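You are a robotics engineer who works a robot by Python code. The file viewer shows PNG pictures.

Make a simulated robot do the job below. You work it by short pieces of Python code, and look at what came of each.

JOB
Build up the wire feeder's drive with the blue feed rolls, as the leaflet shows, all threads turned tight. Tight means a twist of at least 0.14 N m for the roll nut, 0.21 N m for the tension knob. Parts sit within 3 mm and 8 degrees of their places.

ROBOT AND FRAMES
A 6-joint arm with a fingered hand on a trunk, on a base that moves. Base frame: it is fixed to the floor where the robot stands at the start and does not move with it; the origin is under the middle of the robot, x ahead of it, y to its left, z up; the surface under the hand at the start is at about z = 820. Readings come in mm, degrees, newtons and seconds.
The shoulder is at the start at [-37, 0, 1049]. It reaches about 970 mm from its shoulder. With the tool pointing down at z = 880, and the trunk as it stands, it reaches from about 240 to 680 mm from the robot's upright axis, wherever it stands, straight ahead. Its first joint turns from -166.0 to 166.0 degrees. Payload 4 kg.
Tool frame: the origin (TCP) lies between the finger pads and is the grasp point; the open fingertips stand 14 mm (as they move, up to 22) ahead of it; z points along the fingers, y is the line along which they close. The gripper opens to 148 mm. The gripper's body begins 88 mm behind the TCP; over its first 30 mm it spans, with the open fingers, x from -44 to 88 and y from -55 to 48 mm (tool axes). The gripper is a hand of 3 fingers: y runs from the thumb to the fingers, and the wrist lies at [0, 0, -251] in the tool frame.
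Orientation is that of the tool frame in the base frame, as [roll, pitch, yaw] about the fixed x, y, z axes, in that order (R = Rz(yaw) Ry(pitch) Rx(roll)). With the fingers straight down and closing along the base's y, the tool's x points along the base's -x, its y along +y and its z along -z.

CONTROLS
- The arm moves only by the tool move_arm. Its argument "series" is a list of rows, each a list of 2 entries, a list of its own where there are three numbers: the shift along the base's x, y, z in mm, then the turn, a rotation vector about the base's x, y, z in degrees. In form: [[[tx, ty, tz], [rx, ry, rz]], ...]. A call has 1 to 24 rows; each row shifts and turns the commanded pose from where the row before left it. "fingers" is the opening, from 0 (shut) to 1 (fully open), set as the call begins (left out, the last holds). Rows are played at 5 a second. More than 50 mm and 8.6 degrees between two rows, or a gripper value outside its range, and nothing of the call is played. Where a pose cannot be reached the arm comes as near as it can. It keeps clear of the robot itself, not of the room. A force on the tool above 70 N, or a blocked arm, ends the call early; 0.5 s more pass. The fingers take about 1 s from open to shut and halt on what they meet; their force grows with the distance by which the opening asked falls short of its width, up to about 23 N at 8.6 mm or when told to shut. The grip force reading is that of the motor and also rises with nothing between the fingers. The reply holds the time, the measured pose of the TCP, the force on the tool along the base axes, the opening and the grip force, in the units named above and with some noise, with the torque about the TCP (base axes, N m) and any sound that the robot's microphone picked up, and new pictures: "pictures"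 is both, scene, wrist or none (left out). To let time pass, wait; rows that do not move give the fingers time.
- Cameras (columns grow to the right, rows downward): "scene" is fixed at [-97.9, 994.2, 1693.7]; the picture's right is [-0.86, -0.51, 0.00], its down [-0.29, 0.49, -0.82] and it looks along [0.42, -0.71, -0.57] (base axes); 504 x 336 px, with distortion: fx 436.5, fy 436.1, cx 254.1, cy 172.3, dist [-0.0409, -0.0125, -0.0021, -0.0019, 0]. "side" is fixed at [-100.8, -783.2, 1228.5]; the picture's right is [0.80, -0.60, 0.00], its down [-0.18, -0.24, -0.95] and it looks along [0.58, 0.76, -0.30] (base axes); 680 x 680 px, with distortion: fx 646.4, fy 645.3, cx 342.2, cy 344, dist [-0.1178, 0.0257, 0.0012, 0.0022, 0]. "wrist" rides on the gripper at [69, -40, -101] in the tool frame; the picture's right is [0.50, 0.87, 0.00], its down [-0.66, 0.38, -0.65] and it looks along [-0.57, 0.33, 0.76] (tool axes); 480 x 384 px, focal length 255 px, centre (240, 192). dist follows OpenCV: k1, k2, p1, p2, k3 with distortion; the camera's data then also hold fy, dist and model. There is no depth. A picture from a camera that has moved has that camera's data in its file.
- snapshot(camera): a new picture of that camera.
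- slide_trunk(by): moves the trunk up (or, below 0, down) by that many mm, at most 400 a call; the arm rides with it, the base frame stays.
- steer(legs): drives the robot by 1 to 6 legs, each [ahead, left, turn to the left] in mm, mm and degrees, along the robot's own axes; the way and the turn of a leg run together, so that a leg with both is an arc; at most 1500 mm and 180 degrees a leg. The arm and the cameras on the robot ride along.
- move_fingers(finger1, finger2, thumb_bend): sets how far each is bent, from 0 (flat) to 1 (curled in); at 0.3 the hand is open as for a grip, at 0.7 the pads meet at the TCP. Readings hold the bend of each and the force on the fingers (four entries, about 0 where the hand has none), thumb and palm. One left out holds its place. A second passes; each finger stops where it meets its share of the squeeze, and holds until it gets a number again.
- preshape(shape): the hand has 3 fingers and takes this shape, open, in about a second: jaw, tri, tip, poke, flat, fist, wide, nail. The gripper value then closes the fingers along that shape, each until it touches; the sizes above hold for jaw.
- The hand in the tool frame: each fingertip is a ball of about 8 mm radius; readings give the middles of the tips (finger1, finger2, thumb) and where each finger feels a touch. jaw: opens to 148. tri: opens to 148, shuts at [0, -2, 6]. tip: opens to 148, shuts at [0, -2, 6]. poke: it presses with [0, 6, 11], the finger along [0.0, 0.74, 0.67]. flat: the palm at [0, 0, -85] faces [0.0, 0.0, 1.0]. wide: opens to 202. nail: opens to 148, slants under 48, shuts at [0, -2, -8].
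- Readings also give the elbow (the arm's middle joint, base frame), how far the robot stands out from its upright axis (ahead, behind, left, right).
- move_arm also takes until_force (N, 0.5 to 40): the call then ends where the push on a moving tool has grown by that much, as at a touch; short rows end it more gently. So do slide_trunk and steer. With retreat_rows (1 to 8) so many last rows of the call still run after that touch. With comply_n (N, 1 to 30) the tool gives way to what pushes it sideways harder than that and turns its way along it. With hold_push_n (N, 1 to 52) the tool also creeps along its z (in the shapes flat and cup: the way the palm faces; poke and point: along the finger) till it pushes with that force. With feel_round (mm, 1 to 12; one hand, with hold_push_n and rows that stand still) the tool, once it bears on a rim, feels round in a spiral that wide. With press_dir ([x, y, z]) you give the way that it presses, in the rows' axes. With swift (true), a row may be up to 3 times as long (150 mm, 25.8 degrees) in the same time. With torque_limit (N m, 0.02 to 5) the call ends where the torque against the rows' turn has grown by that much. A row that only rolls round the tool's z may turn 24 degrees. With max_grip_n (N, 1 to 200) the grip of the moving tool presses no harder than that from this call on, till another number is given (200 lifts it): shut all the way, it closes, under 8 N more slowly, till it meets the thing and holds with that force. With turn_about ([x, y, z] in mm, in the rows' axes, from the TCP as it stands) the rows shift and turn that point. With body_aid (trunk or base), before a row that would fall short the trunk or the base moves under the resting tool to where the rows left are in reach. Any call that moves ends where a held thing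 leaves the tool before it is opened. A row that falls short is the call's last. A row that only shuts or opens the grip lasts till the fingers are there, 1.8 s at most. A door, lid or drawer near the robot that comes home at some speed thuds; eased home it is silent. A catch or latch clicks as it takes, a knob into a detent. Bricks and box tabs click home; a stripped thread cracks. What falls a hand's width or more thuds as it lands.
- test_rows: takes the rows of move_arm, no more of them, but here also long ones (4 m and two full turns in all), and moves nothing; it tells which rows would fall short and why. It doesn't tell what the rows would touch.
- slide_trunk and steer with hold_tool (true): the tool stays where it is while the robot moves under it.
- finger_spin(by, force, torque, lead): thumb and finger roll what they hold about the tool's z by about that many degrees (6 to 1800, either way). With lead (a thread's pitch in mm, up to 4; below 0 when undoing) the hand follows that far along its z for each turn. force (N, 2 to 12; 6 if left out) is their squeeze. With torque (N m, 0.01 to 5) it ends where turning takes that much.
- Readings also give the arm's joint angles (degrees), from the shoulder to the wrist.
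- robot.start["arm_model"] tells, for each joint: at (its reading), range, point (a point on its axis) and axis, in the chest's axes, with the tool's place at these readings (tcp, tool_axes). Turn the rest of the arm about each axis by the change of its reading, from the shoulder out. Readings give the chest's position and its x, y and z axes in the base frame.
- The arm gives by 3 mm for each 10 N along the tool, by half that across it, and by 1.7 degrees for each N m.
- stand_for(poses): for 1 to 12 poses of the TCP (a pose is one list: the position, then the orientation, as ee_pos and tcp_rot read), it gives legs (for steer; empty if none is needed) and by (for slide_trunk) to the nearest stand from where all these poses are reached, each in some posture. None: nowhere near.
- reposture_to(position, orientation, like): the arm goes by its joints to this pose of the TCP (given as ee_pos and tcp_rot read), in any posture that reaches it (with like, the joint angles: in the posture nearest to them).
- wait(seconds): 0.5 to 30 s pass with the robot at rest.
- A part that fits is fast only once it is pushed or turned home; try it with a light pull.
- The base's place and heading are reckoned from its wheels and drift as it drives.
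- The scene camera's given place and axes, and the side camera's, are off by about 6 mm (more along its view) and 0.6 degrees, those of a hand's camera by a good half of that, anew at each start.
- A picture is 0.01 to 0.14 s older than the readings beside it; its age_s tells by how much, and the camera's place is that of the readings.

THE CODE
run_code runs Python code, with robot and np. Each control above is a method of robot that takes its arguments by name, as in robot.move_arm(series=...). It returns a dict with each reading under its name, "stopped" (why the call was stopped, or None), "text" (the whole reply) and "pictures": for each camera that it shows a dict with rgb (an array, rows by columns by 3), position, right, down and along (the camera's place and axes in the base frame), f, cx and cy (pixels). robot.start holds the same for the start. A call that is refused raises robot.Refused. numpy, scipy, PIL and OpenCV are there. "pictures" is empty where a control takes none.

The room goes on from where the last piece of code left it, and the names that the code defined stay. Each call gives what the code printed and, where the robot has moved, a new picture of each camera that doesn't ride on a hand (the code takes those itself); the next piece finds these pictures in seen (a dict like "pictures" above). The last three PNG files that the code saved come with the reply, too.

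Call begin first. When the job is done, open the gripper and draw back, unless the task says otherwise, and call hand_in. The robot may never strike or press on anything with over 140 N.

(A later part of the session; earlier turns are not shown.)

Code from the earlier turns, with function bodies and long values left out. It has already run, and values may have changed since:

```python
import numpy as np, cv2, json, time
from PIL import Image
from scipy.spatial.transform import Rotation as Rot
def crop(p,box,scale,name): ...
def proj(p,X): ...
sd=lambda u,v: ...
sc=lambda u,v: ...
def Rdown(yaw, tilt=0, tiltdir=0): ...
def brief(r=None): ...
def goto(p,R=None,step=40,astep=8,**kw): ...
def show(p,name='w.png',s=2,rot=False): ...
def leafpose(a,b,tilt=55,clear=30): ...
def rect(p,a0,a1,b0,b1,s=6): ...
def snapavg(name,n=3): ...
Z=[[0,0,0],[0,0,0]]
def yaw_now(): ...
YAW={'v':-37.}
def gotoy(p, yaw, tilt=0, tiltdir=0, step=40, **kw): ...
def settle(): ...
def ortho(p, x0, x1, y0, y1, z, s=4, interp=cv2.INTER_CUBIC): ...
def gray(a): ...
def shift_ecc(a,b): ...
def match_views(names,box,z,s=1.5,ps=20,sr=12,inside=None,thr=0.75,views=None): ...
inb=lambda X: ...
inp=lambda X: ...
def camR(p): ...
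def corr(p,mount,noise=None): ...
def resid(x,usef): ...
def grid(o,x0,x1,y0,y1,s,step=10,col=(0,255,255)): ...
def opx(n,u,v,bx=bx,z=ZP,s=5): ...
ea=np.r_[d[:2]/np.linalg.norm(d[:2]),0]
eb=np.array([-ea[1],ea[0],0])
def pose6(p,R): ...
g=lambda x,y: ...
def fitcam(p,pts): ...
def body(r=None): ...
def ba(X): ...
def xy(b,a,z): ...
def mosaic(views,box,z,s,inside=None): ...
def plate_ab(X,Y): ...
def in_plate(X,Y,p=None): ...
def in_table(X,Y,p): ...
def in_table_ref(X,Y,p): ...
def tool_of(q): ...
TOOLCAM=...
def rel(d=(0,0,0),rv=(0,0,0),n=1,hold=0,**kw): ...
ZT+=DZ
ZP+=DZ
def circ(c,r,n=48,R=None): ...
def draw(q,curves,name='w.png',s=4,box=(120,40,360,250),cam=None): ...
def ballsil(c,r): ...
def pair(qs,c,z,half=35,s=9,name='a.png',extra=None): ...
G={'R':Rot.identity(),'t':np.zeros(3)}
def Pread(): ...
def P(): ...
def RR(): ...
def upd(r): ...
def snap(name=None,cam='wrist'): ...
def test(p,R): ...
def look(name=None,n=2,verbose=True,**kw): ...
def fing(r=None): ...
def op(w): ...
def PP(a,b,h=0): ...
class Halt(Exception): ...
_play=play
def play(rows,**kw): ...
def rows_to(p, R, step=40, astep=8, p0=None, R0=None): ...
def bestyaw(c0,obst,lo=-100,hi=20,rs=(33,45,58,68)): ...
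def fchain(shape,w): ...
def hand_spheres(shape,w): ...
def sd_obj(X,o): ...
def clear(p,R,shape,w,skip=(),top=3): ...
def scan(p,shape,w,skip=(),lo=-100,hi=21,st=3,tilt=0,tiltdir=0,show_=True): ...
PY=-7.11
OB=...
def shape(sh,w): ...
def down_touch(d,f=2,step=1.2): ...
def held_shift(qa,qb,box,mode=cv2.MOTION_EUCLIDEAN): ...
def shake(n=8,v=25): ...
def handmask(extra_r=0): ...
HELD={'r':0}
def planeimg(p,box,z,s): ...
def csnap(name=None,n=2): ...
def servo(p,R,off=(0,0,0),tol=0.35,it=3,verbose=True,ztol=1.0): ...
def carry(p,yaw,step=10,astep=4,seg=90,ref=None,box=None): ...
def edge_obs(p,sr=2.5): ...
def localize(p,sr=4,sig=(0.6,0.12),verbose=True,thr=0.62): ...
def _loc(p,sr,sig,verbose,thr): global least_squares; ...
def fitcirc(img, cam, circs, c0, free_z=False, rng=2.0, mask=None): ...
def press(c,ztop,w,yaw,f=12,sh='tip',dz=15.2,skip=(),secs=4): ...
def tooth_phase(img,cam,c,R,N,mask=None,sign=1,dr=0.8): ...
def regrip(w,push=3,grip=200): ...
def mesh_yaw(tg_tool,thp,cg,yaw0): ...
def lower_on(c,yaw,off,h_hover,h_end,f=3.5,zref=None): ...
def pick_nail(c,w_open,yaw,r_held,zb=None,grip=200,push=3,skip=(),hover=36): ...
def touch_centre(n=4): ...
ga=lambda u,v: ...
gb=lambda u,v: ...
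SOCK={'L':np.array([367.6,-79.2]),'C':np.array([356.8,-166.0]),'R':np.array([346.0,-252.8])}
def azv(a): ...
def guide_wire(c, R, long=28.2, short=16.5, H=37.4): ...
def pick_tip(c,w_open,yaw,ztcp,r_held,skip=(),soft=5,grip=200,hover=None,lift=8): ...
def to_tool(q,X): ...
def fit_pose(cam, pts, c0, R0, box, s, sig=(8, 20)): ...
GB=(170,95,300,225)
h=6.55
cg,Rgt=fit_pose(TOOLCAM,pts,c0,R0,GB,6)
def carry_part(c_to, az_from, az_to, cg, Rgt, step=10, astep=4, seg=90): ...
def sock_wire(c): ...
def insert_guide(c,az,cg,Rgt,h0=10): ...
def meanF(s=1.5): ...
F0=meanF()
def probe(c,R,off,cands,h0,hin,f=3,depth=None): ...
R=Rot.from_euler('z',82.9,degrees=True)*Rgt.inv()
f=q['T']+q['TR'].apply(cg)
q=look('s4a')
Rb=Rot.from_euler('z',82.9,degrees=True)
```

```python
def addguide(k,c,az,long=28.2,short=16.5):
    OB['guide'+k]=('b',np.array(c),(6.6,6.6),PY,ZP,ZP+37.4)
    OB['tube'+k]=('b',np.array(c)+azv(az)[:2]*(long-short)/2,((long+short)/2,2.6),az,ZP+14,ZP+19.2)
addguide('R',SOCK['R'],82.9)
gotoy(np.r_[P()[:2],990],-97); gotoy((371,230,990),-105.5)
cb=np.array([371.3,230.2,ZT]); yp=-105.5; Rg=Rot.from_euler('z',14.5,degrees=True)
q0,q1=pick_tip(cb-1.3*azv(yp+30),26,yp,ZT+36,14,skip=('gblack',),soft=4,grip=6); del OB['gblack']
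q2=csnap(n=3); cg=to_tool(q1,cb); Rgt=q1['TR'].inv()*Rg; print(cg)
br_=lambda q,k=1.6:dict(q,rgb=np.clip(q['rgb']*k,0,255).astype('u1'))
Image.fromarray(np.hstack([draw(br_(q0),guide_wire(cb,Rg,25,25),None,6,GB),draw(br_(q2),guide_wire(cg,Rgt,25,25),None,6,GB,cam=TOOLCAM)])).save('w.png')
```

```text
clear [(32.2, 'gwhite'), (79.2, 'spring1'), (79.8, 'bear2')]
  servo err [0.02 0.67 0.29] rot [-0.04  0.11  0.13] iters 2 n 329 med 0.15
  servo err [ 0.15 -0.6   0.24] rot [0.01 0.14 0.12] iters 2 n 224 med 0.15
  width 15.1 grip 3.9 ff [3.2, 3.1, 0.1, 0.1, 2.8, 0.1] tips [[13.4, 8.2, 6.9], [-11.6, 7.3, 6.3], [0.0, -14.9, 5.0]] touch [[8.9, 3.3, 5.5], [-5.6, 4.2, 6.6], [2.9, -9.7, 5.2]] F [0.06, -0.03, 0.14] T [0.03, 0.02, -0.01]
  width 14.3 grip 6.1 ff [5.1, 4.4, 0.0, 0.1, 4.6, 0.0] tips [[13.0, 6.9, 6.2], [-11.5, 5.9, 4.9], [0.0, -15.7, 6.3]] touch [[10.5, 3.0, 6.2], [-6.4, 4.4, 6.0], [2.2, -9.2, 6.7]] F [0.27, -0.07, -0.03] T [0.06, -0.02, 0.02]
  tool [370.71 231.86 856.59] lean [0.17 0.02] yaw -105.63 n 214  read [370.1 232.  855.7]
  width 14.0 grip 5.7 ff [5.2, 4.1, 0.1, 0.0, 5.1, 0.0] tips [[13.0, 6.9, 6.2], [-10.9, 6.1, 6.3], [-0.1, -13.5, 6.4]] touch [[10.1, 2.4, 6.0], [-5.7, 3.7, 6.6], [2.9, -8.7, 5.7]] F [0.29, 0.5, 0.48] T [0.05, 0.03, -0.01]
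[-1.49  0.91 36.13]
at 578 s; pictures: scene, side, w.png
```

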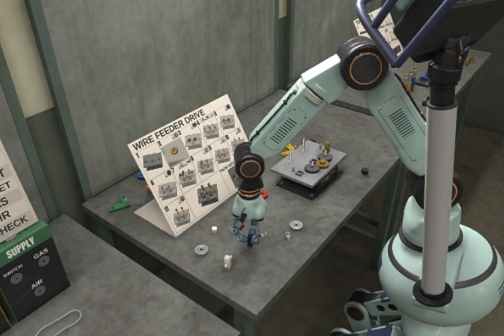

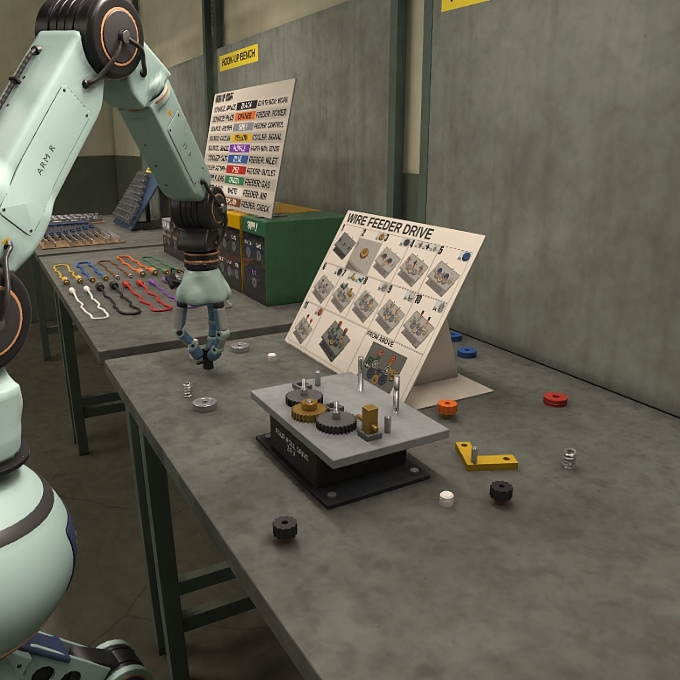

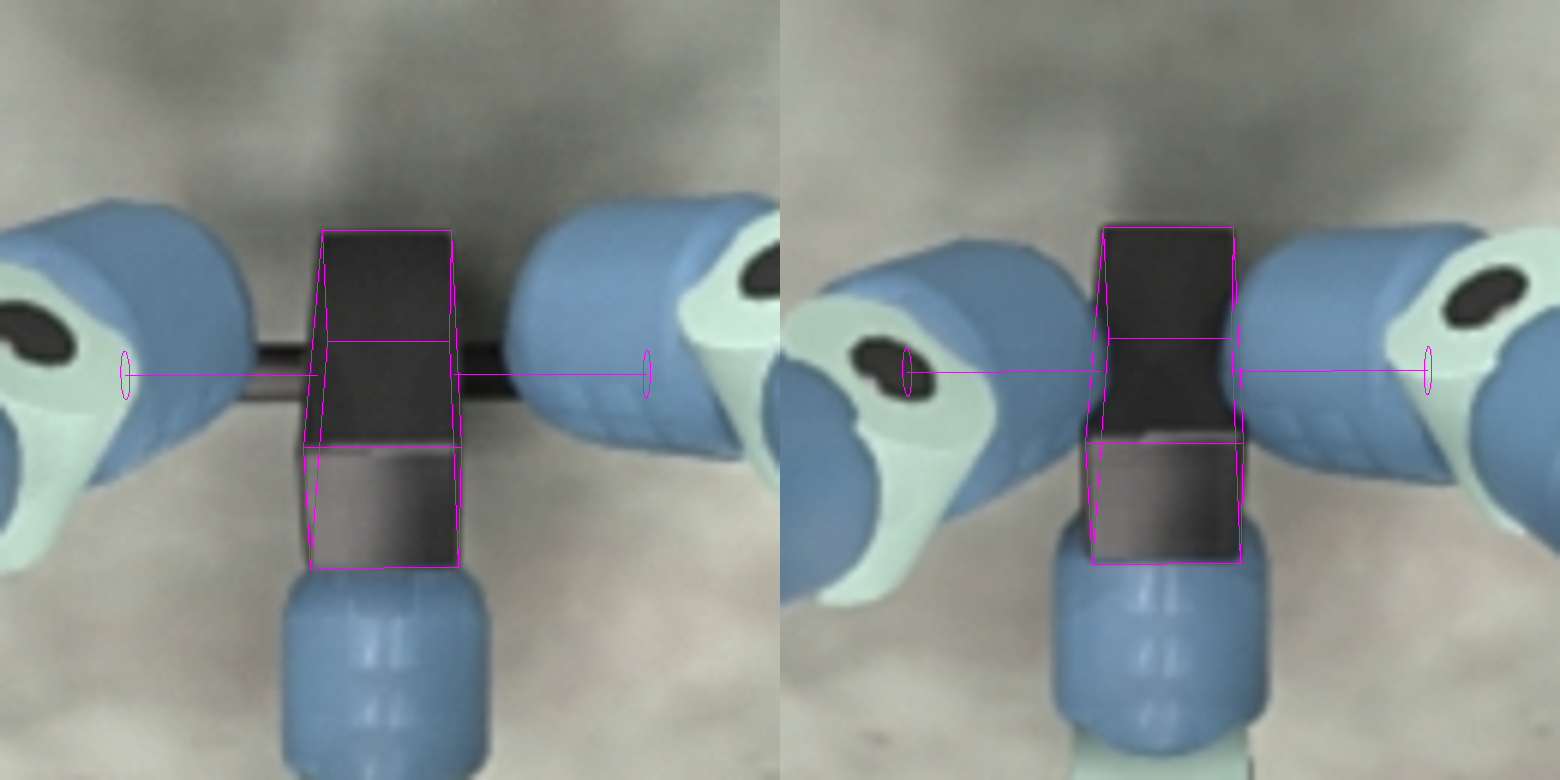

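```python
shake(4,10); q3=csnap(n=3); held_shift(q2,q3,(218,130,250,195))
cg=cg+0.25*np.array([0.87,-0.5,0])
rel((0,0,30),n=5)
carry_part((371,200,ZP+48),14.5,40,cg,Rgt)
carry_part(np.r_[SOCK['C'],ZP+48],40,82.9,cg,Rgt)
q3=look(n=3); draw(br_(q3),guide_wire(cg,Rgt,25,25),'w.png',6,GB,cam=TOOLCAM)
```

```text
[[ 5.9  6.3  5.7  6.1]
 [14.  14.  14.  14.7]
 [ 5.3  5.3  5.3  6. ]
 [ 4.1  4.2  4.   3.9]
 [ 4.9  5.   5.   5.4]]
  held shift px [0.07 0.34] rot 0.3 cc 0.975
   at [370. 202. 975.] w 14.5 ff 6.0 3.3 5.4 j7 22.0
   at [366. 129. 976.] w 14.1 ff 6.2 3.3 5.7 j7 3.0
   at [365.  54. 975.] w 14.1 ff 6.1 3.3 5.7 j7 -17.8
   at [361. -19. 974.] w 14.1 ff 6.2 3.3 5.7 j7 -39.5
   at [358. -93. 975.] w 14.6 ff 5.6 3.2 5.4 j7 -61.3
   at [ 354. -166.  975.] w 14.6 ff 5.6 3.3 5.4 j7 -80.8
  tool [ 355.58 -166.65  975.06] lean [-0.27  0.15] yaw -37.27 n 174  read [ 353.5 -165.8  974.5]
at 596 s; pictures: scene, side, w.png
```

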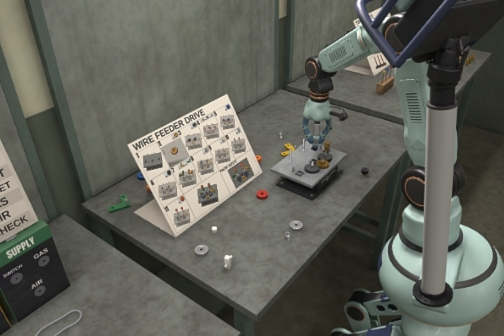

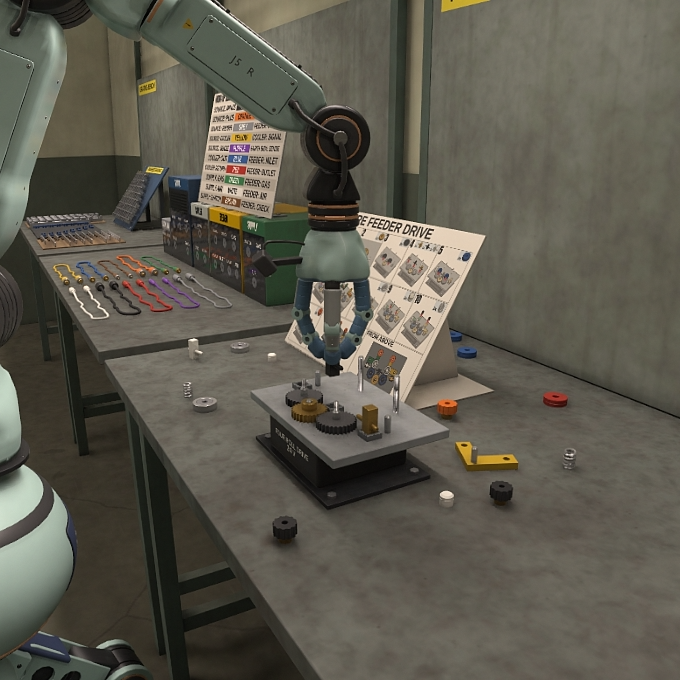

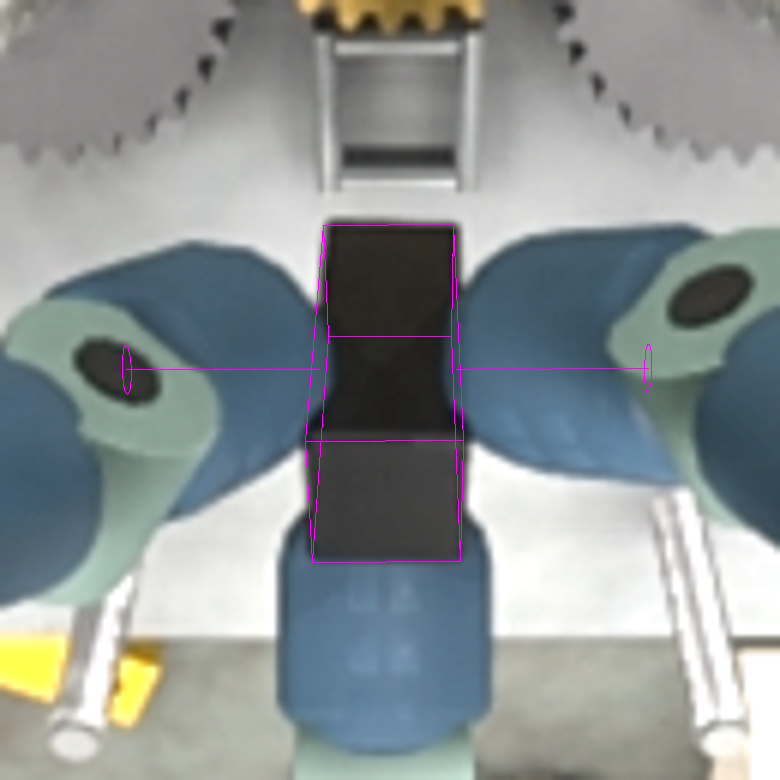

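```python
cg=cg+0.4*np.array([0.87,-0.5,0])+0.4*np.array([0.5,0.87,0])
R=Rot.from_euler('z',82.9,degrees=True)*Rgt.inv(); goto(np.r_[SOCK['C'],ZP+12]-R.apply(cg),R,step=8)
q=probe(SOCK['C'],R,cg,[(0,0),(0,-0.6),(0,0.7),(0.6,0),(-0.6,0)],10,5,f=2)
q=look(); f=q['T']+q['TR'].apply(cg); fing()
draw(br_(q),guide_wire(f,q['TR']*Rgt,25,25)+sock_wire(SOCK['C']),'w.png',6,GB); crop(snap(cam='side'),(290,360,390,450),10,'a.png')
```

```text
try (0, 0) at a,b,h [ 0.12  0.29 -0.7 ] F a,b,z [0.03 0.46 0.18]
  tool [ 355.79 -166.58  926.08] lean [0.27 0.2 ] yaw -37.38 n 65  read [ 355.3 -166.   925.9]
  width 14.6 grip 5.8 ff [5.5, 3.4, 0.1, 0.1, 5.4, 0.1] tips [[12.1, 7.8, 5.4], [-11.7, 6.7, 7.0], [-0.1, -13.9, 4.7]] touch [[10.1, 3.4, 4.7], [-5.8, 3.7, 5.7], [2.8, -8.9, 5.7]] F [0.45, -0.09, 0.18] T [0.02, 0.01, -0.04]
at 603 s; pictures: scene, side, w.png, a.png
```

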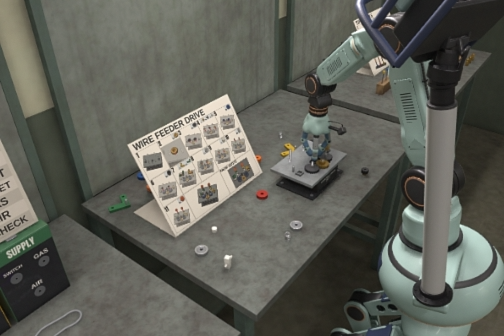

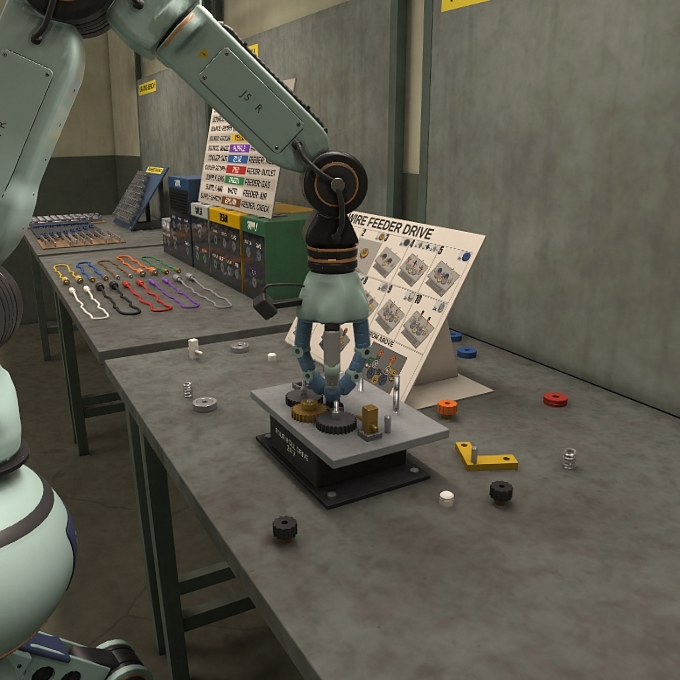

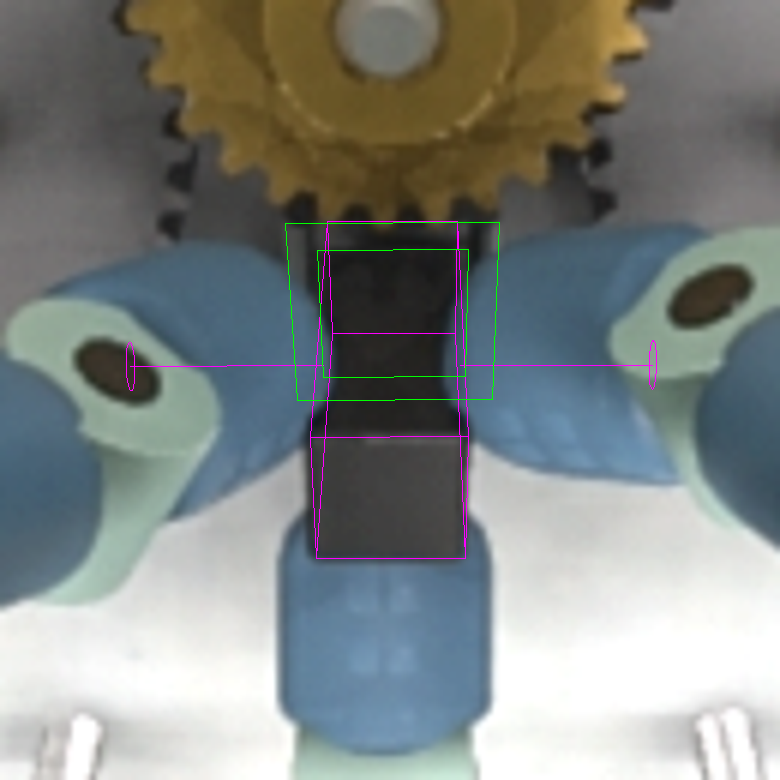

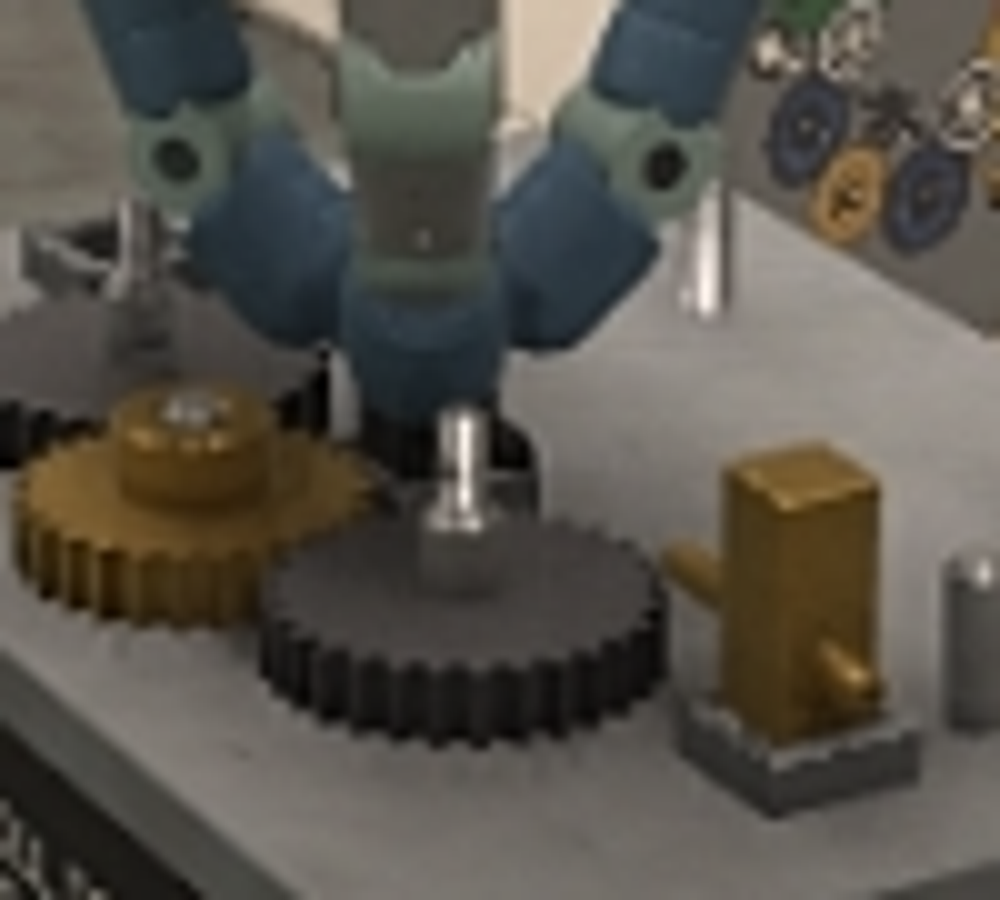

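```python
rel((0,0,-2),n=4,until_force=3); play([Z]*5,fingers=op(23)); HELD['r']=0; fing()
rel((0,0,45),n=6); play([Z]*3,fingers=op(70)); q=look('s4b'); addguide('C',SOCK['C'],82.9,25,25)
draw(br_(q,1.3),guide_wire(np.r_[SOCK['C'],ZP],Rb,25,25)+sock_wire(SOCK['C']),'a.png',7,(170,60,300,180))
gotoy(np.r_[P()[:2],990],-37); gotoy((386,325,990),-80.1)
cb=np.array([386.0,325.3,ZT]); yp=-80.1; Rg=Rot.from_euler('z',-80.1,degrees=True)
q0,q1=pick_tip(cb-1.3*azv(yp-90),26,yp,ZT+36,14,skip=('gwhite',),soft=4,grip=5.5); del OB['gwhite']
q2=csnap(n=3); cg=to_tool(q1,cb); Rgt=q1['TR'].inv()*Rg; print(cg)
Image.fromarray(np.hstack([draw(q0,guide_wire(cb,Rg),None,6,GB),draw(q2,guide_wire(cg,Rgt),None,6,GB,cam=TOOLCAM)])).save('w.png')
```

```text
width 23.0 grip 0.1 ff [0.2, 0.0, 0.0, 0.0, 0.0, 0.0] tips [[16.7, 9.7, 5.2], [-17.3, 9.6, 5.7], [0.9, -19.4, 6.0]] touch None F [0.23, -0.15, 0.73] T [-0.02, -0.03, 0.01]
  tool [ 354.69 -165.81  969.08] lean [0.26 0.15] yaw -37.36 n 190  read [ 354.2 -165.1  968.8]
clear [(53.7, 'bear2'), (98.9, 'cap2'), (159.5, 'spring1')]
  servo err [ 0.27  0.76 -0.41] rot [-0.01  0.22  0.17] iters 2 n 203 med 0.2
  servo err [-0.6  -0.13 -0.42] rot [-0.07  0.26  0.13] iters 2 n 112 med 0.29
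  width 14.1 grip 3.7 ff [2.7, 3.2, 0.0, 0.0, 3.0, 0.0] tips [[11.8, 6.5, 5.7], [-14.3, 7.7, 5.1], [0.0, -14.0, 5.7]] touch [[6.0, 7.6, 5.7], [-8.6, 5.4, 5.0], [-0.4, -7.6, 6.0]] F [0.14, 0.1, 0.25] T [0.01, 0.0, -0.02]
  width 15.6 grip 5.5 ff [4.1, 4.3, 0.1, 0.1, 3.9, 0.1] tips [[12.5, 7.1, 5.8], [-12.9, 8.2, 4.4], [-0.7, -13.4, 4.4]] touch [[5.6, 6.1, 6.2], [-7.9, 6.1, 5.2], [0.0, -7.4, 4.3]] F [-0.09, -0.07, -0.26] T [-0.03, 0.0, 0.01]
  tool [387.84 325.59 856.68] lean [0.25 0.03] yaw -80.23 n 109  read [387.  325.9 857.2]
  width 15.6 grip 5.1 ff [4.0, 4.4, 0.0, 0.0, 3.8, 0.0] tips [[12.5, 7.1, 5.8], [-12.9, 8.2, 4.4], [-0.7, -13.4, 4.4]] touch [[5.8, 5.2, 5.6], [-8.4, 6.2, 5.6], [0.0, -8.7, 5.0]] F [-0.06, -0.09, 0.23] T [0.01, -0.03, -0.01]
[ 0.04 -2.03 36.21]
at 626 s; pictures: scene, side, a.png, w.png
```

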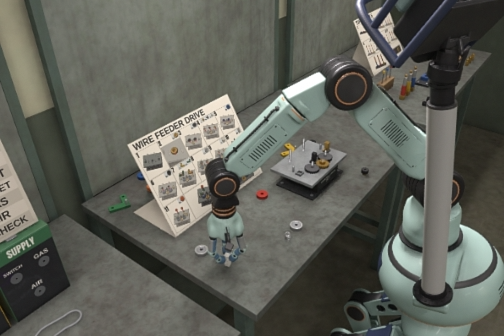

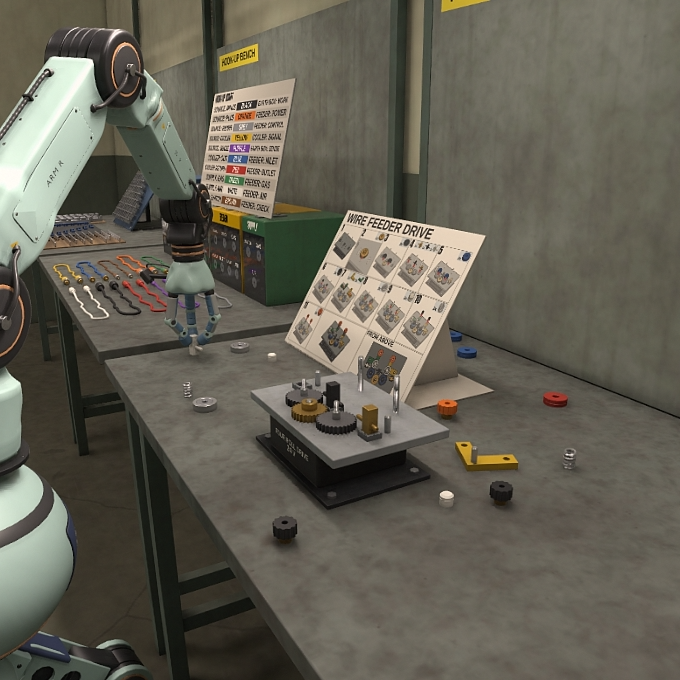

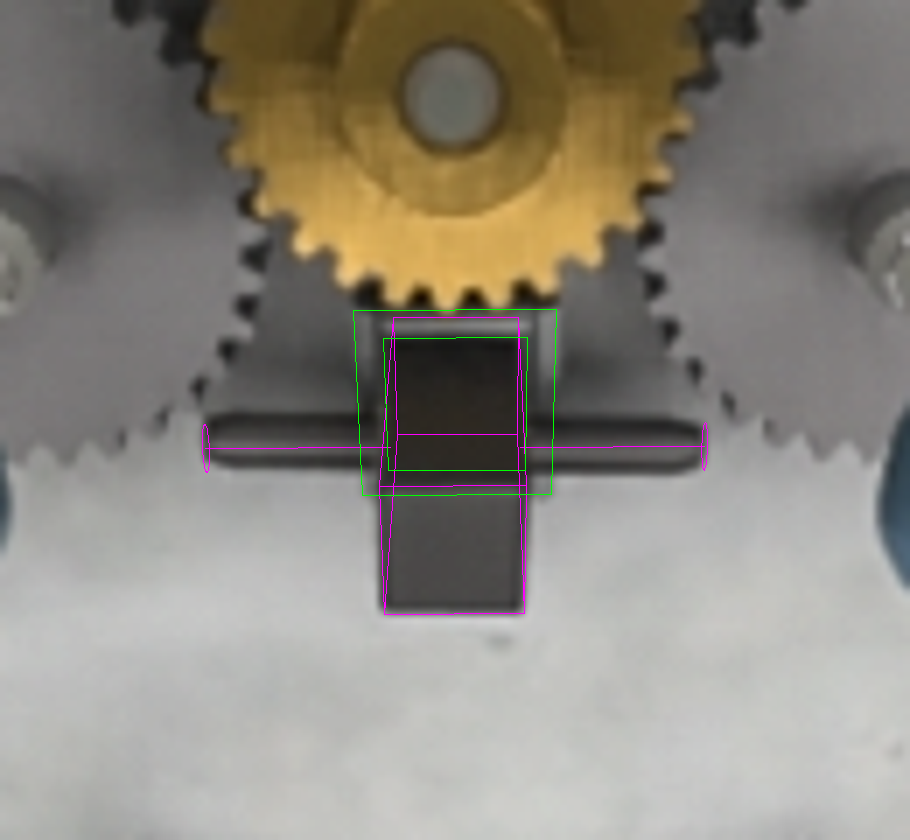

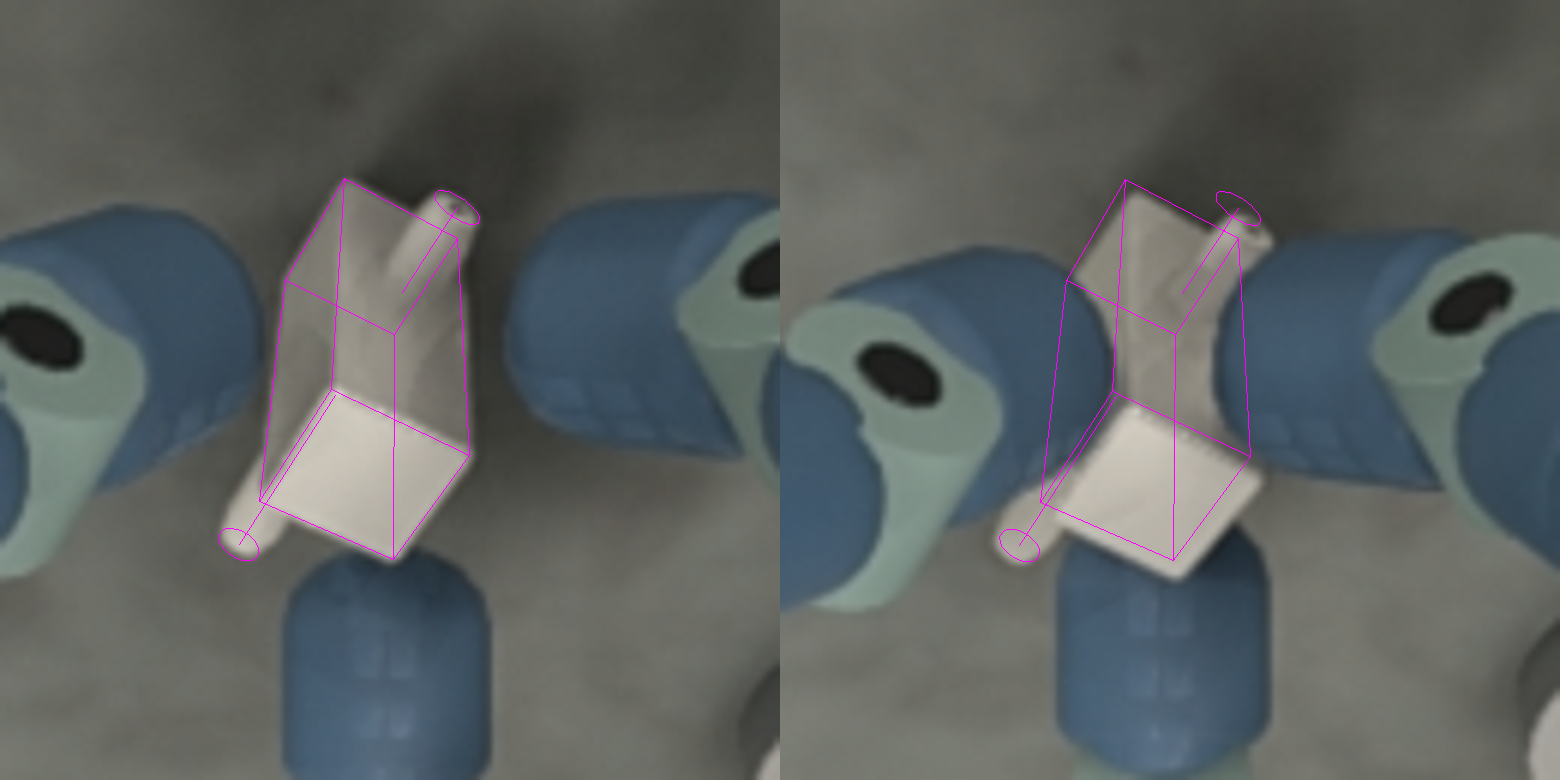

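```python
def near_pts(cam,c,R,clicks,cands,box=GB,s=6):
    uv=np.array([(proj(cam,c+R.apply(p))[0]-box[:2])*s for p in cands])
    return [(cands[int(np.argmin(np.linalg.norm(uv-k,axis=1)))],k) for k in np.array(clicks,float)]
top=[(i*h,j*h,37.4) for i in(1,-1) for j in(1,-1)]; bot=[(i*h,j*h,0) for i in(1,-1) for j in(1,-1)]
pts=near_pts(TOOLCAM,cg,Rgt,[(1132-780,402),(1265-780,480),(1178-780,581),(1051-780,517)],top)+near_pts(TOOLCAM,cg,Rgt,[(1134-780,187),(1074-780,280)],bot)+[((-16.5,0,16.5),(1255-780,228)),((28.2,0,16.5),(1014-780,548))]
cg2,Rgt2=fit_pose(TOOLCAM,pts,cg,Rgt,GB,6,sig=(1.5,10)); print(cg2,Rgt2.apply([0,0,1]))
rel((0,0,30),n=5)
carry_part((386,200,ZP+48),-80.1,-88,cg2,Rgt2)
carry_part(np.r_[SOCK['L'],ZP+45],-88,-97.1,cg2,Rgt2)
R=Rot.from_euler('z',-97.1,degrees=True)*Rgt2.inv(); goto(np.r_[SOCK['L'],ZP+13]-R.apply(cg2),R,step=8)
q3=look(n=3); Image.fromarray(np.hstack([draw(q2,guide_wire(cg2,Rgt2),None,6,GB,cam=TOOLCAM),draw(q3,guide_wire(cg2,Rgt2),None,6,GB,cam=TOOLCAM)])).save('w.png')
```

```text
fit [ 0.24  0.65 -1.29  1.    0.66  3.31] max px 1.1463216985218878
[ 0.28 -1.38 34.91] [-0.01  0.02 -1.  ]
   at [386. 263. 934.] w 16.0 ff 4.7 5.2 3.9 j7 30.1
   at [387. 201. 974.] w 15.4 ff 4.5 5.1 3.2 j7 27.0
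   at [382. 131. 974.] w 15.3 ff 4.4 5.0 2.9 j7 20.1
   at [377.  60. 972.] w 15.5 ff 4.2 4.9 3.4 j7 10.2
   at [372.  -9. 971.] w 15.6 ff 4.0 4.8 3.3 j7 1.1
   at [368. -79. 970.] w 16.0 ff 4.1 4.9 3.4 j7 -8.7
  tool [369.51 -79.1  938.85] lean [ 1.33 -0.89] yaw -94.07 n 105  read [368.1 -79.2 938.1]
at 643 s; pictures: scene, side, w.png
```

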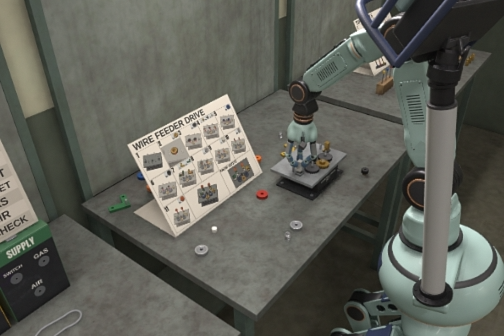

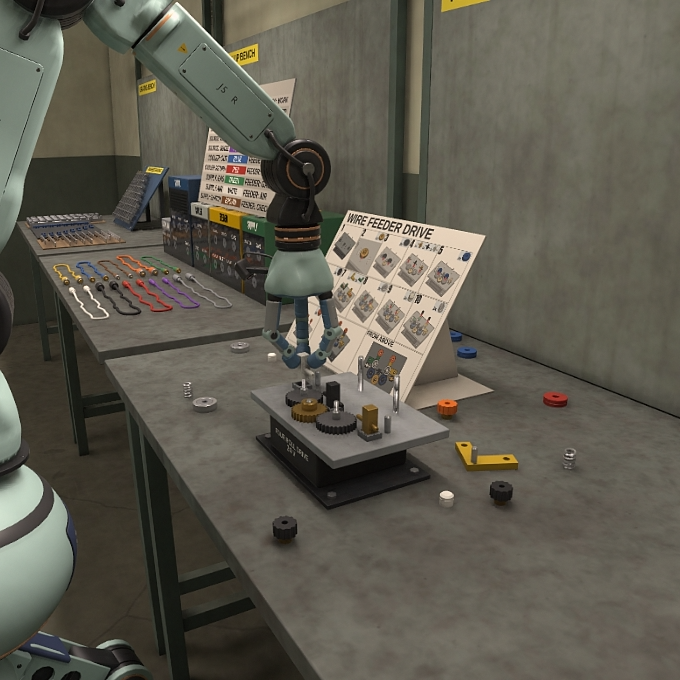

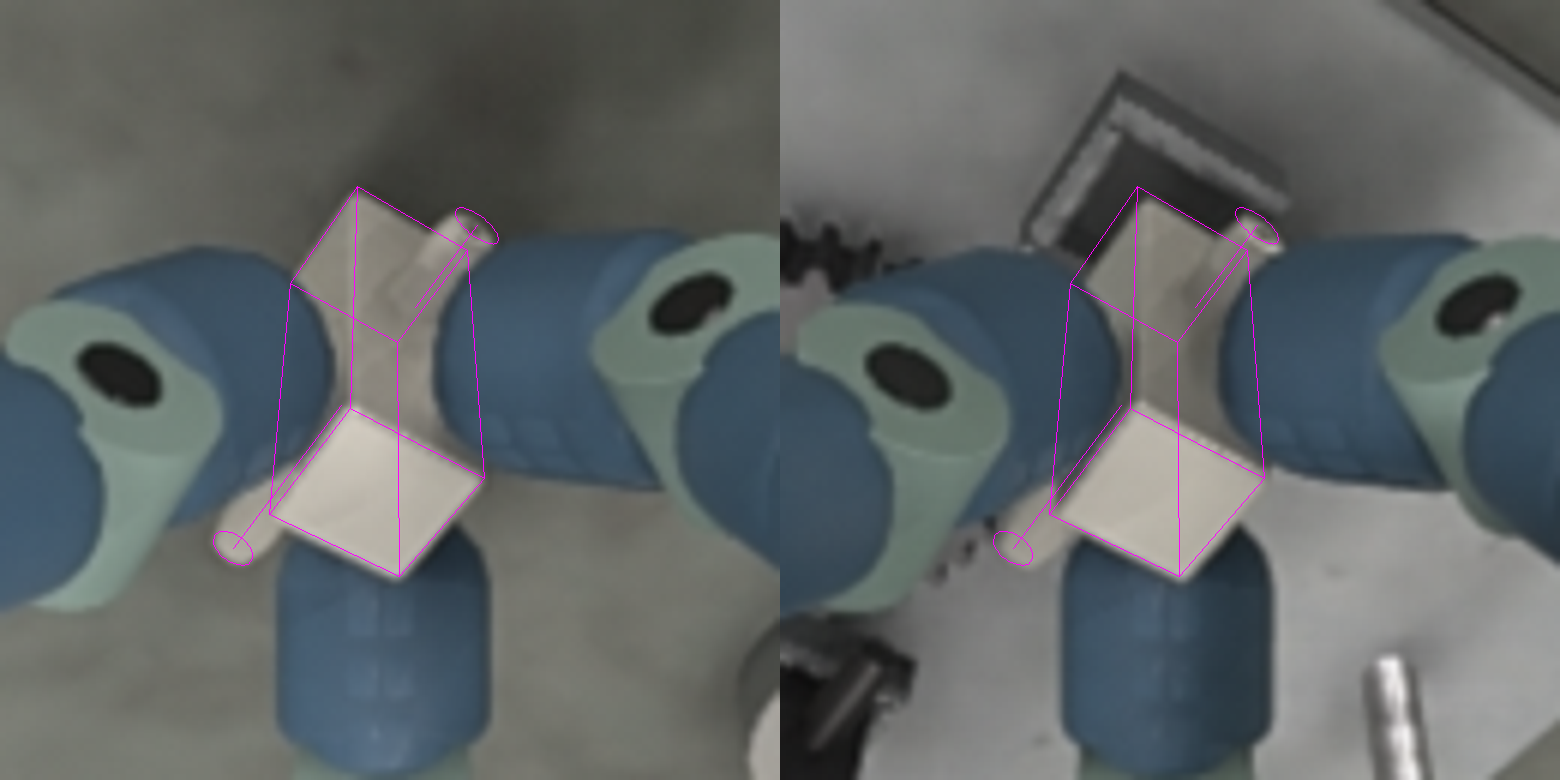

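```python
pts=near_pts(TOOLCAM,cg2,Rgt2,[(1141-780,402),(1267-780,478),(1182-780,582),(1055-780,515)],top)+near_pts(TOOLCAM,cg2,Rgt2,[(1147-780,195),(1083-780,285)],bot)+[((-16.5,0,16.5),(1261-780,234)),((28.2,0,16.5),(1021-780,552))]
cg3,Rgt3=fit_pose(TOOLCAM,pts,cg2,Rgt2,GB,6,sig=(0.8,6)); print(cg3,Rgt3.apply([0,0,1]))
R=Rot.from_euler('z',-97.1,degrees=True)*Rgt3.inv()
q=probe(SOCK['L'],R,cg3,[(0,0),(0.7,0),(0,-0.7),(-0.7,0),(0,0.7)],10.5,5,f=2)
q=look(); f=q['T']+q['TR'].apply(cg3); fing()
draw(q,guide_wire(f,q['TR']*Rgt3)+sock_wire(SOCK['L']),'w.png',6,GB); crop(snap(cam='side'),(260,340,360,430),10,'a.png')
```

```text
fit [-0.37  1.31  0.32 -1.34 -0.6   0.28] max px 0.8662054174176887
[-0.09 -0.07 35.23] [-0. -0. -1.]
try (0, 0) at a,b,h [-0.31 -0.01 -0.04] F a,b,z [-0.55 -0.24  0.53]
  tool [367.69 -78.55 925.84] lean [ 0.01 -0.51] yaw -93.57 n 94  read [368.  -77.  925.1]
  width 15.7 grip 5.7 ff [4.4, 4.9, 0.0, 0.1, 2.7, 0.1] tips [[12.4, 6.9, 4.9], [-13.1, 8.3, 4.8], [-0.8, -13.2, 5.0]] touch [[6.2, 6.8, 5.4], [-7.6, 7.4, 5.3], [-0.1, -7.5, 5.3]] F [-0.17, 0.58, 0.53] T [0.02, 0.03, -0.02]
at 649 s; pictures: scene, side, w.png, a.png
```

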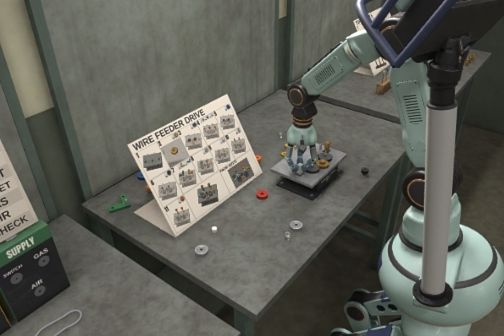

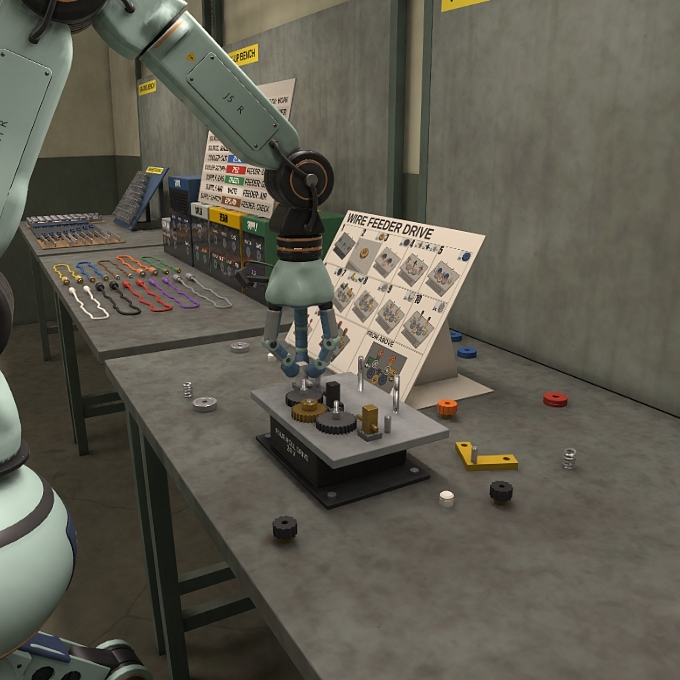

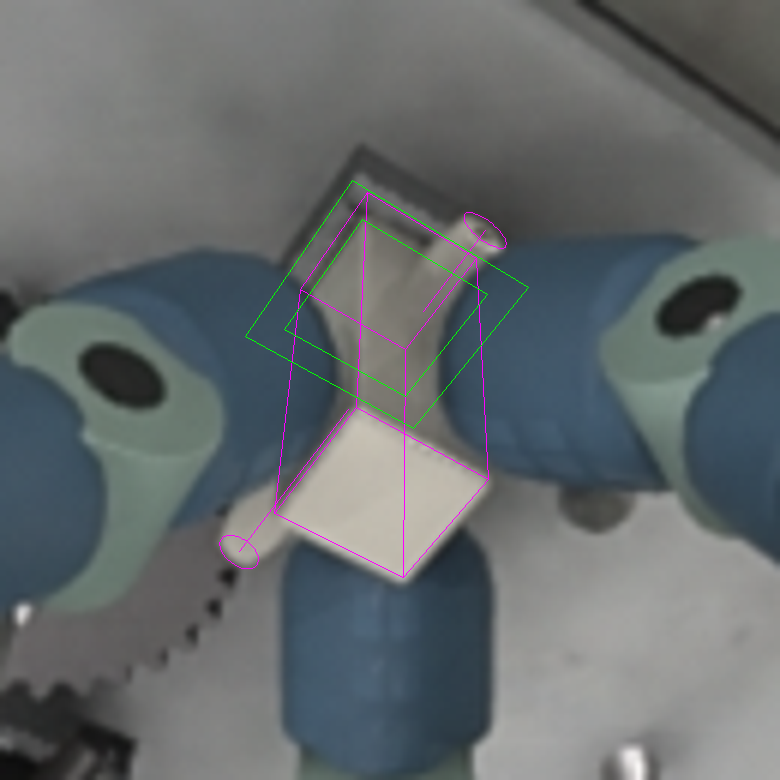

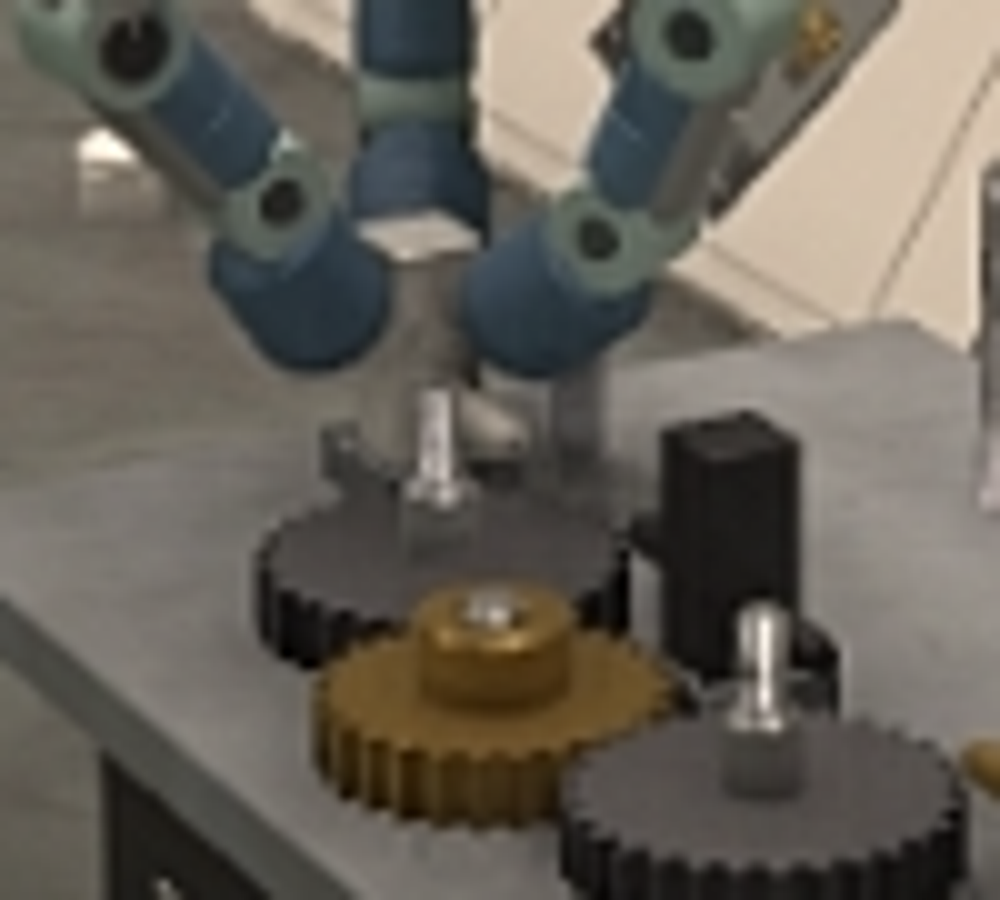

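```python
rel((0,0,-2),n=4,until_force=3); play([Z]*5,fingers=op(24)); HELD['r']=0
rel((0,0,30),n=5); addguide('L',SOCK['L'],-97.1); YAW['v']=-97
for k in 'LCR':
    press(SOCK[k],ZP+37.4,1.5,-97.1,f=12,dz=14.2,skip=('guide'+k,),secs=3)
    rel((0,0,10),n=2)
gotoy(np.r_[PP(0,10)[:2],1000],-37,fingers=op(140)); settle(); q=look('s4')
draw(q,guide_wire(np.r_[SOCK['C'],ZP],Rb,25,25)+guide_wire(np.r_[SOCK['R'],ZP],Rb)+guide_wire(np.r_[SOCK['L'],ZP],Rot.from_euler('z',-97.1,degrees=True)),'w.png',4.5,(90,20,390,220))
```

```text
STOPPED stopped in row 4: the force on the tool changed by as much as was asked; the commanded pose now lies on the row's line, as far along as the tool got
clear [(18.1, 'tubeL'), (21.3, 'pivL'), (30.3, 'sockL')]
  servo err [0.52 0.07 0.36] rot [-0.31  0.02  0.17] iters 1 n 108 med 0.17
STOPPED stopped in row 6: the force on the tool changed by as much as was asked; the commanded pose now lies on the row's line, as far along as the tool got
  width 0.0 grip 5.5 ff [0.0, 20.7, 0.0, 0.0, 0.1, 0.0] tips [[6.3, 2.9, 6.1], [-4.9, 3.0, 6.3], [0.1, -7.2, 6.1]] touch [None, [-3.0, 1.0, 10.9], None] F [-0.09, -1.58, 10.52] T [-0.11, -0.05, -0.02]
touch at 39.41652549018272 pressed at 38.62181079817344
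clear [(18.1, 'tubeC'), (22.8, 'pinionhub'), (23.9, 'pin')]
  servo err [0.14 0.11 0.3 ] rot [ 0.29 -0.1   0.1 ] iters 2 n 201 med 0.2
STOPPED stopped in row 6: the force on the tool changed by as much as was asked; the commanded pose now lies on the row's line, as far along as the tool got
  width 0.0 grip 6.3 ff [0.0, 0.0, 0.0, 0.0, 0.0, 0.1] tips [[7.4, 2.3, 6.3], [-4.3, 3.0, 5.4], [0.1, -7.2, 6.1]] touch None F [0.36, -0.3, 10.21] T [-0.03, -0.09, -0.01]
touch at 39.42120118646517 pressed at 38.691064374511484
clear [(18.1, 'tubeR'), (21.3, 'pivR'), (30.3, 'sockR')]
  servo err [0.17 0.47 0.32] rot [-0.06 -0.09  0.06] iters 1 n 258 med 0.12
STOPPED stopped in row 6: the force on the tool changed by as much as was asked; the commanded pose now lies on the row's line, as far along as the tool got
  width 0.0 grip 5.4 ff [0.0, 0.0, 0.1, 0.0, 0.0, 0.0] tips [[5.6, 3.4, 6.3], [-6.6, 2.8, 5.8], [-0.1, -7.9, 7.5]] touch None F [0.32, 0.18, 10.44] T [0.0, -0.03, -0.05]
touch at 39.51899164917347 pressed at 38.51462747625226
  tool [ 346.73 -165.2  1000.14] lean [-0.07 -0.18] yaw -37.43 n 298  read [ 346.3 -165.9 1000.9]
at 682 s; pictures: scene, side, w.png
```

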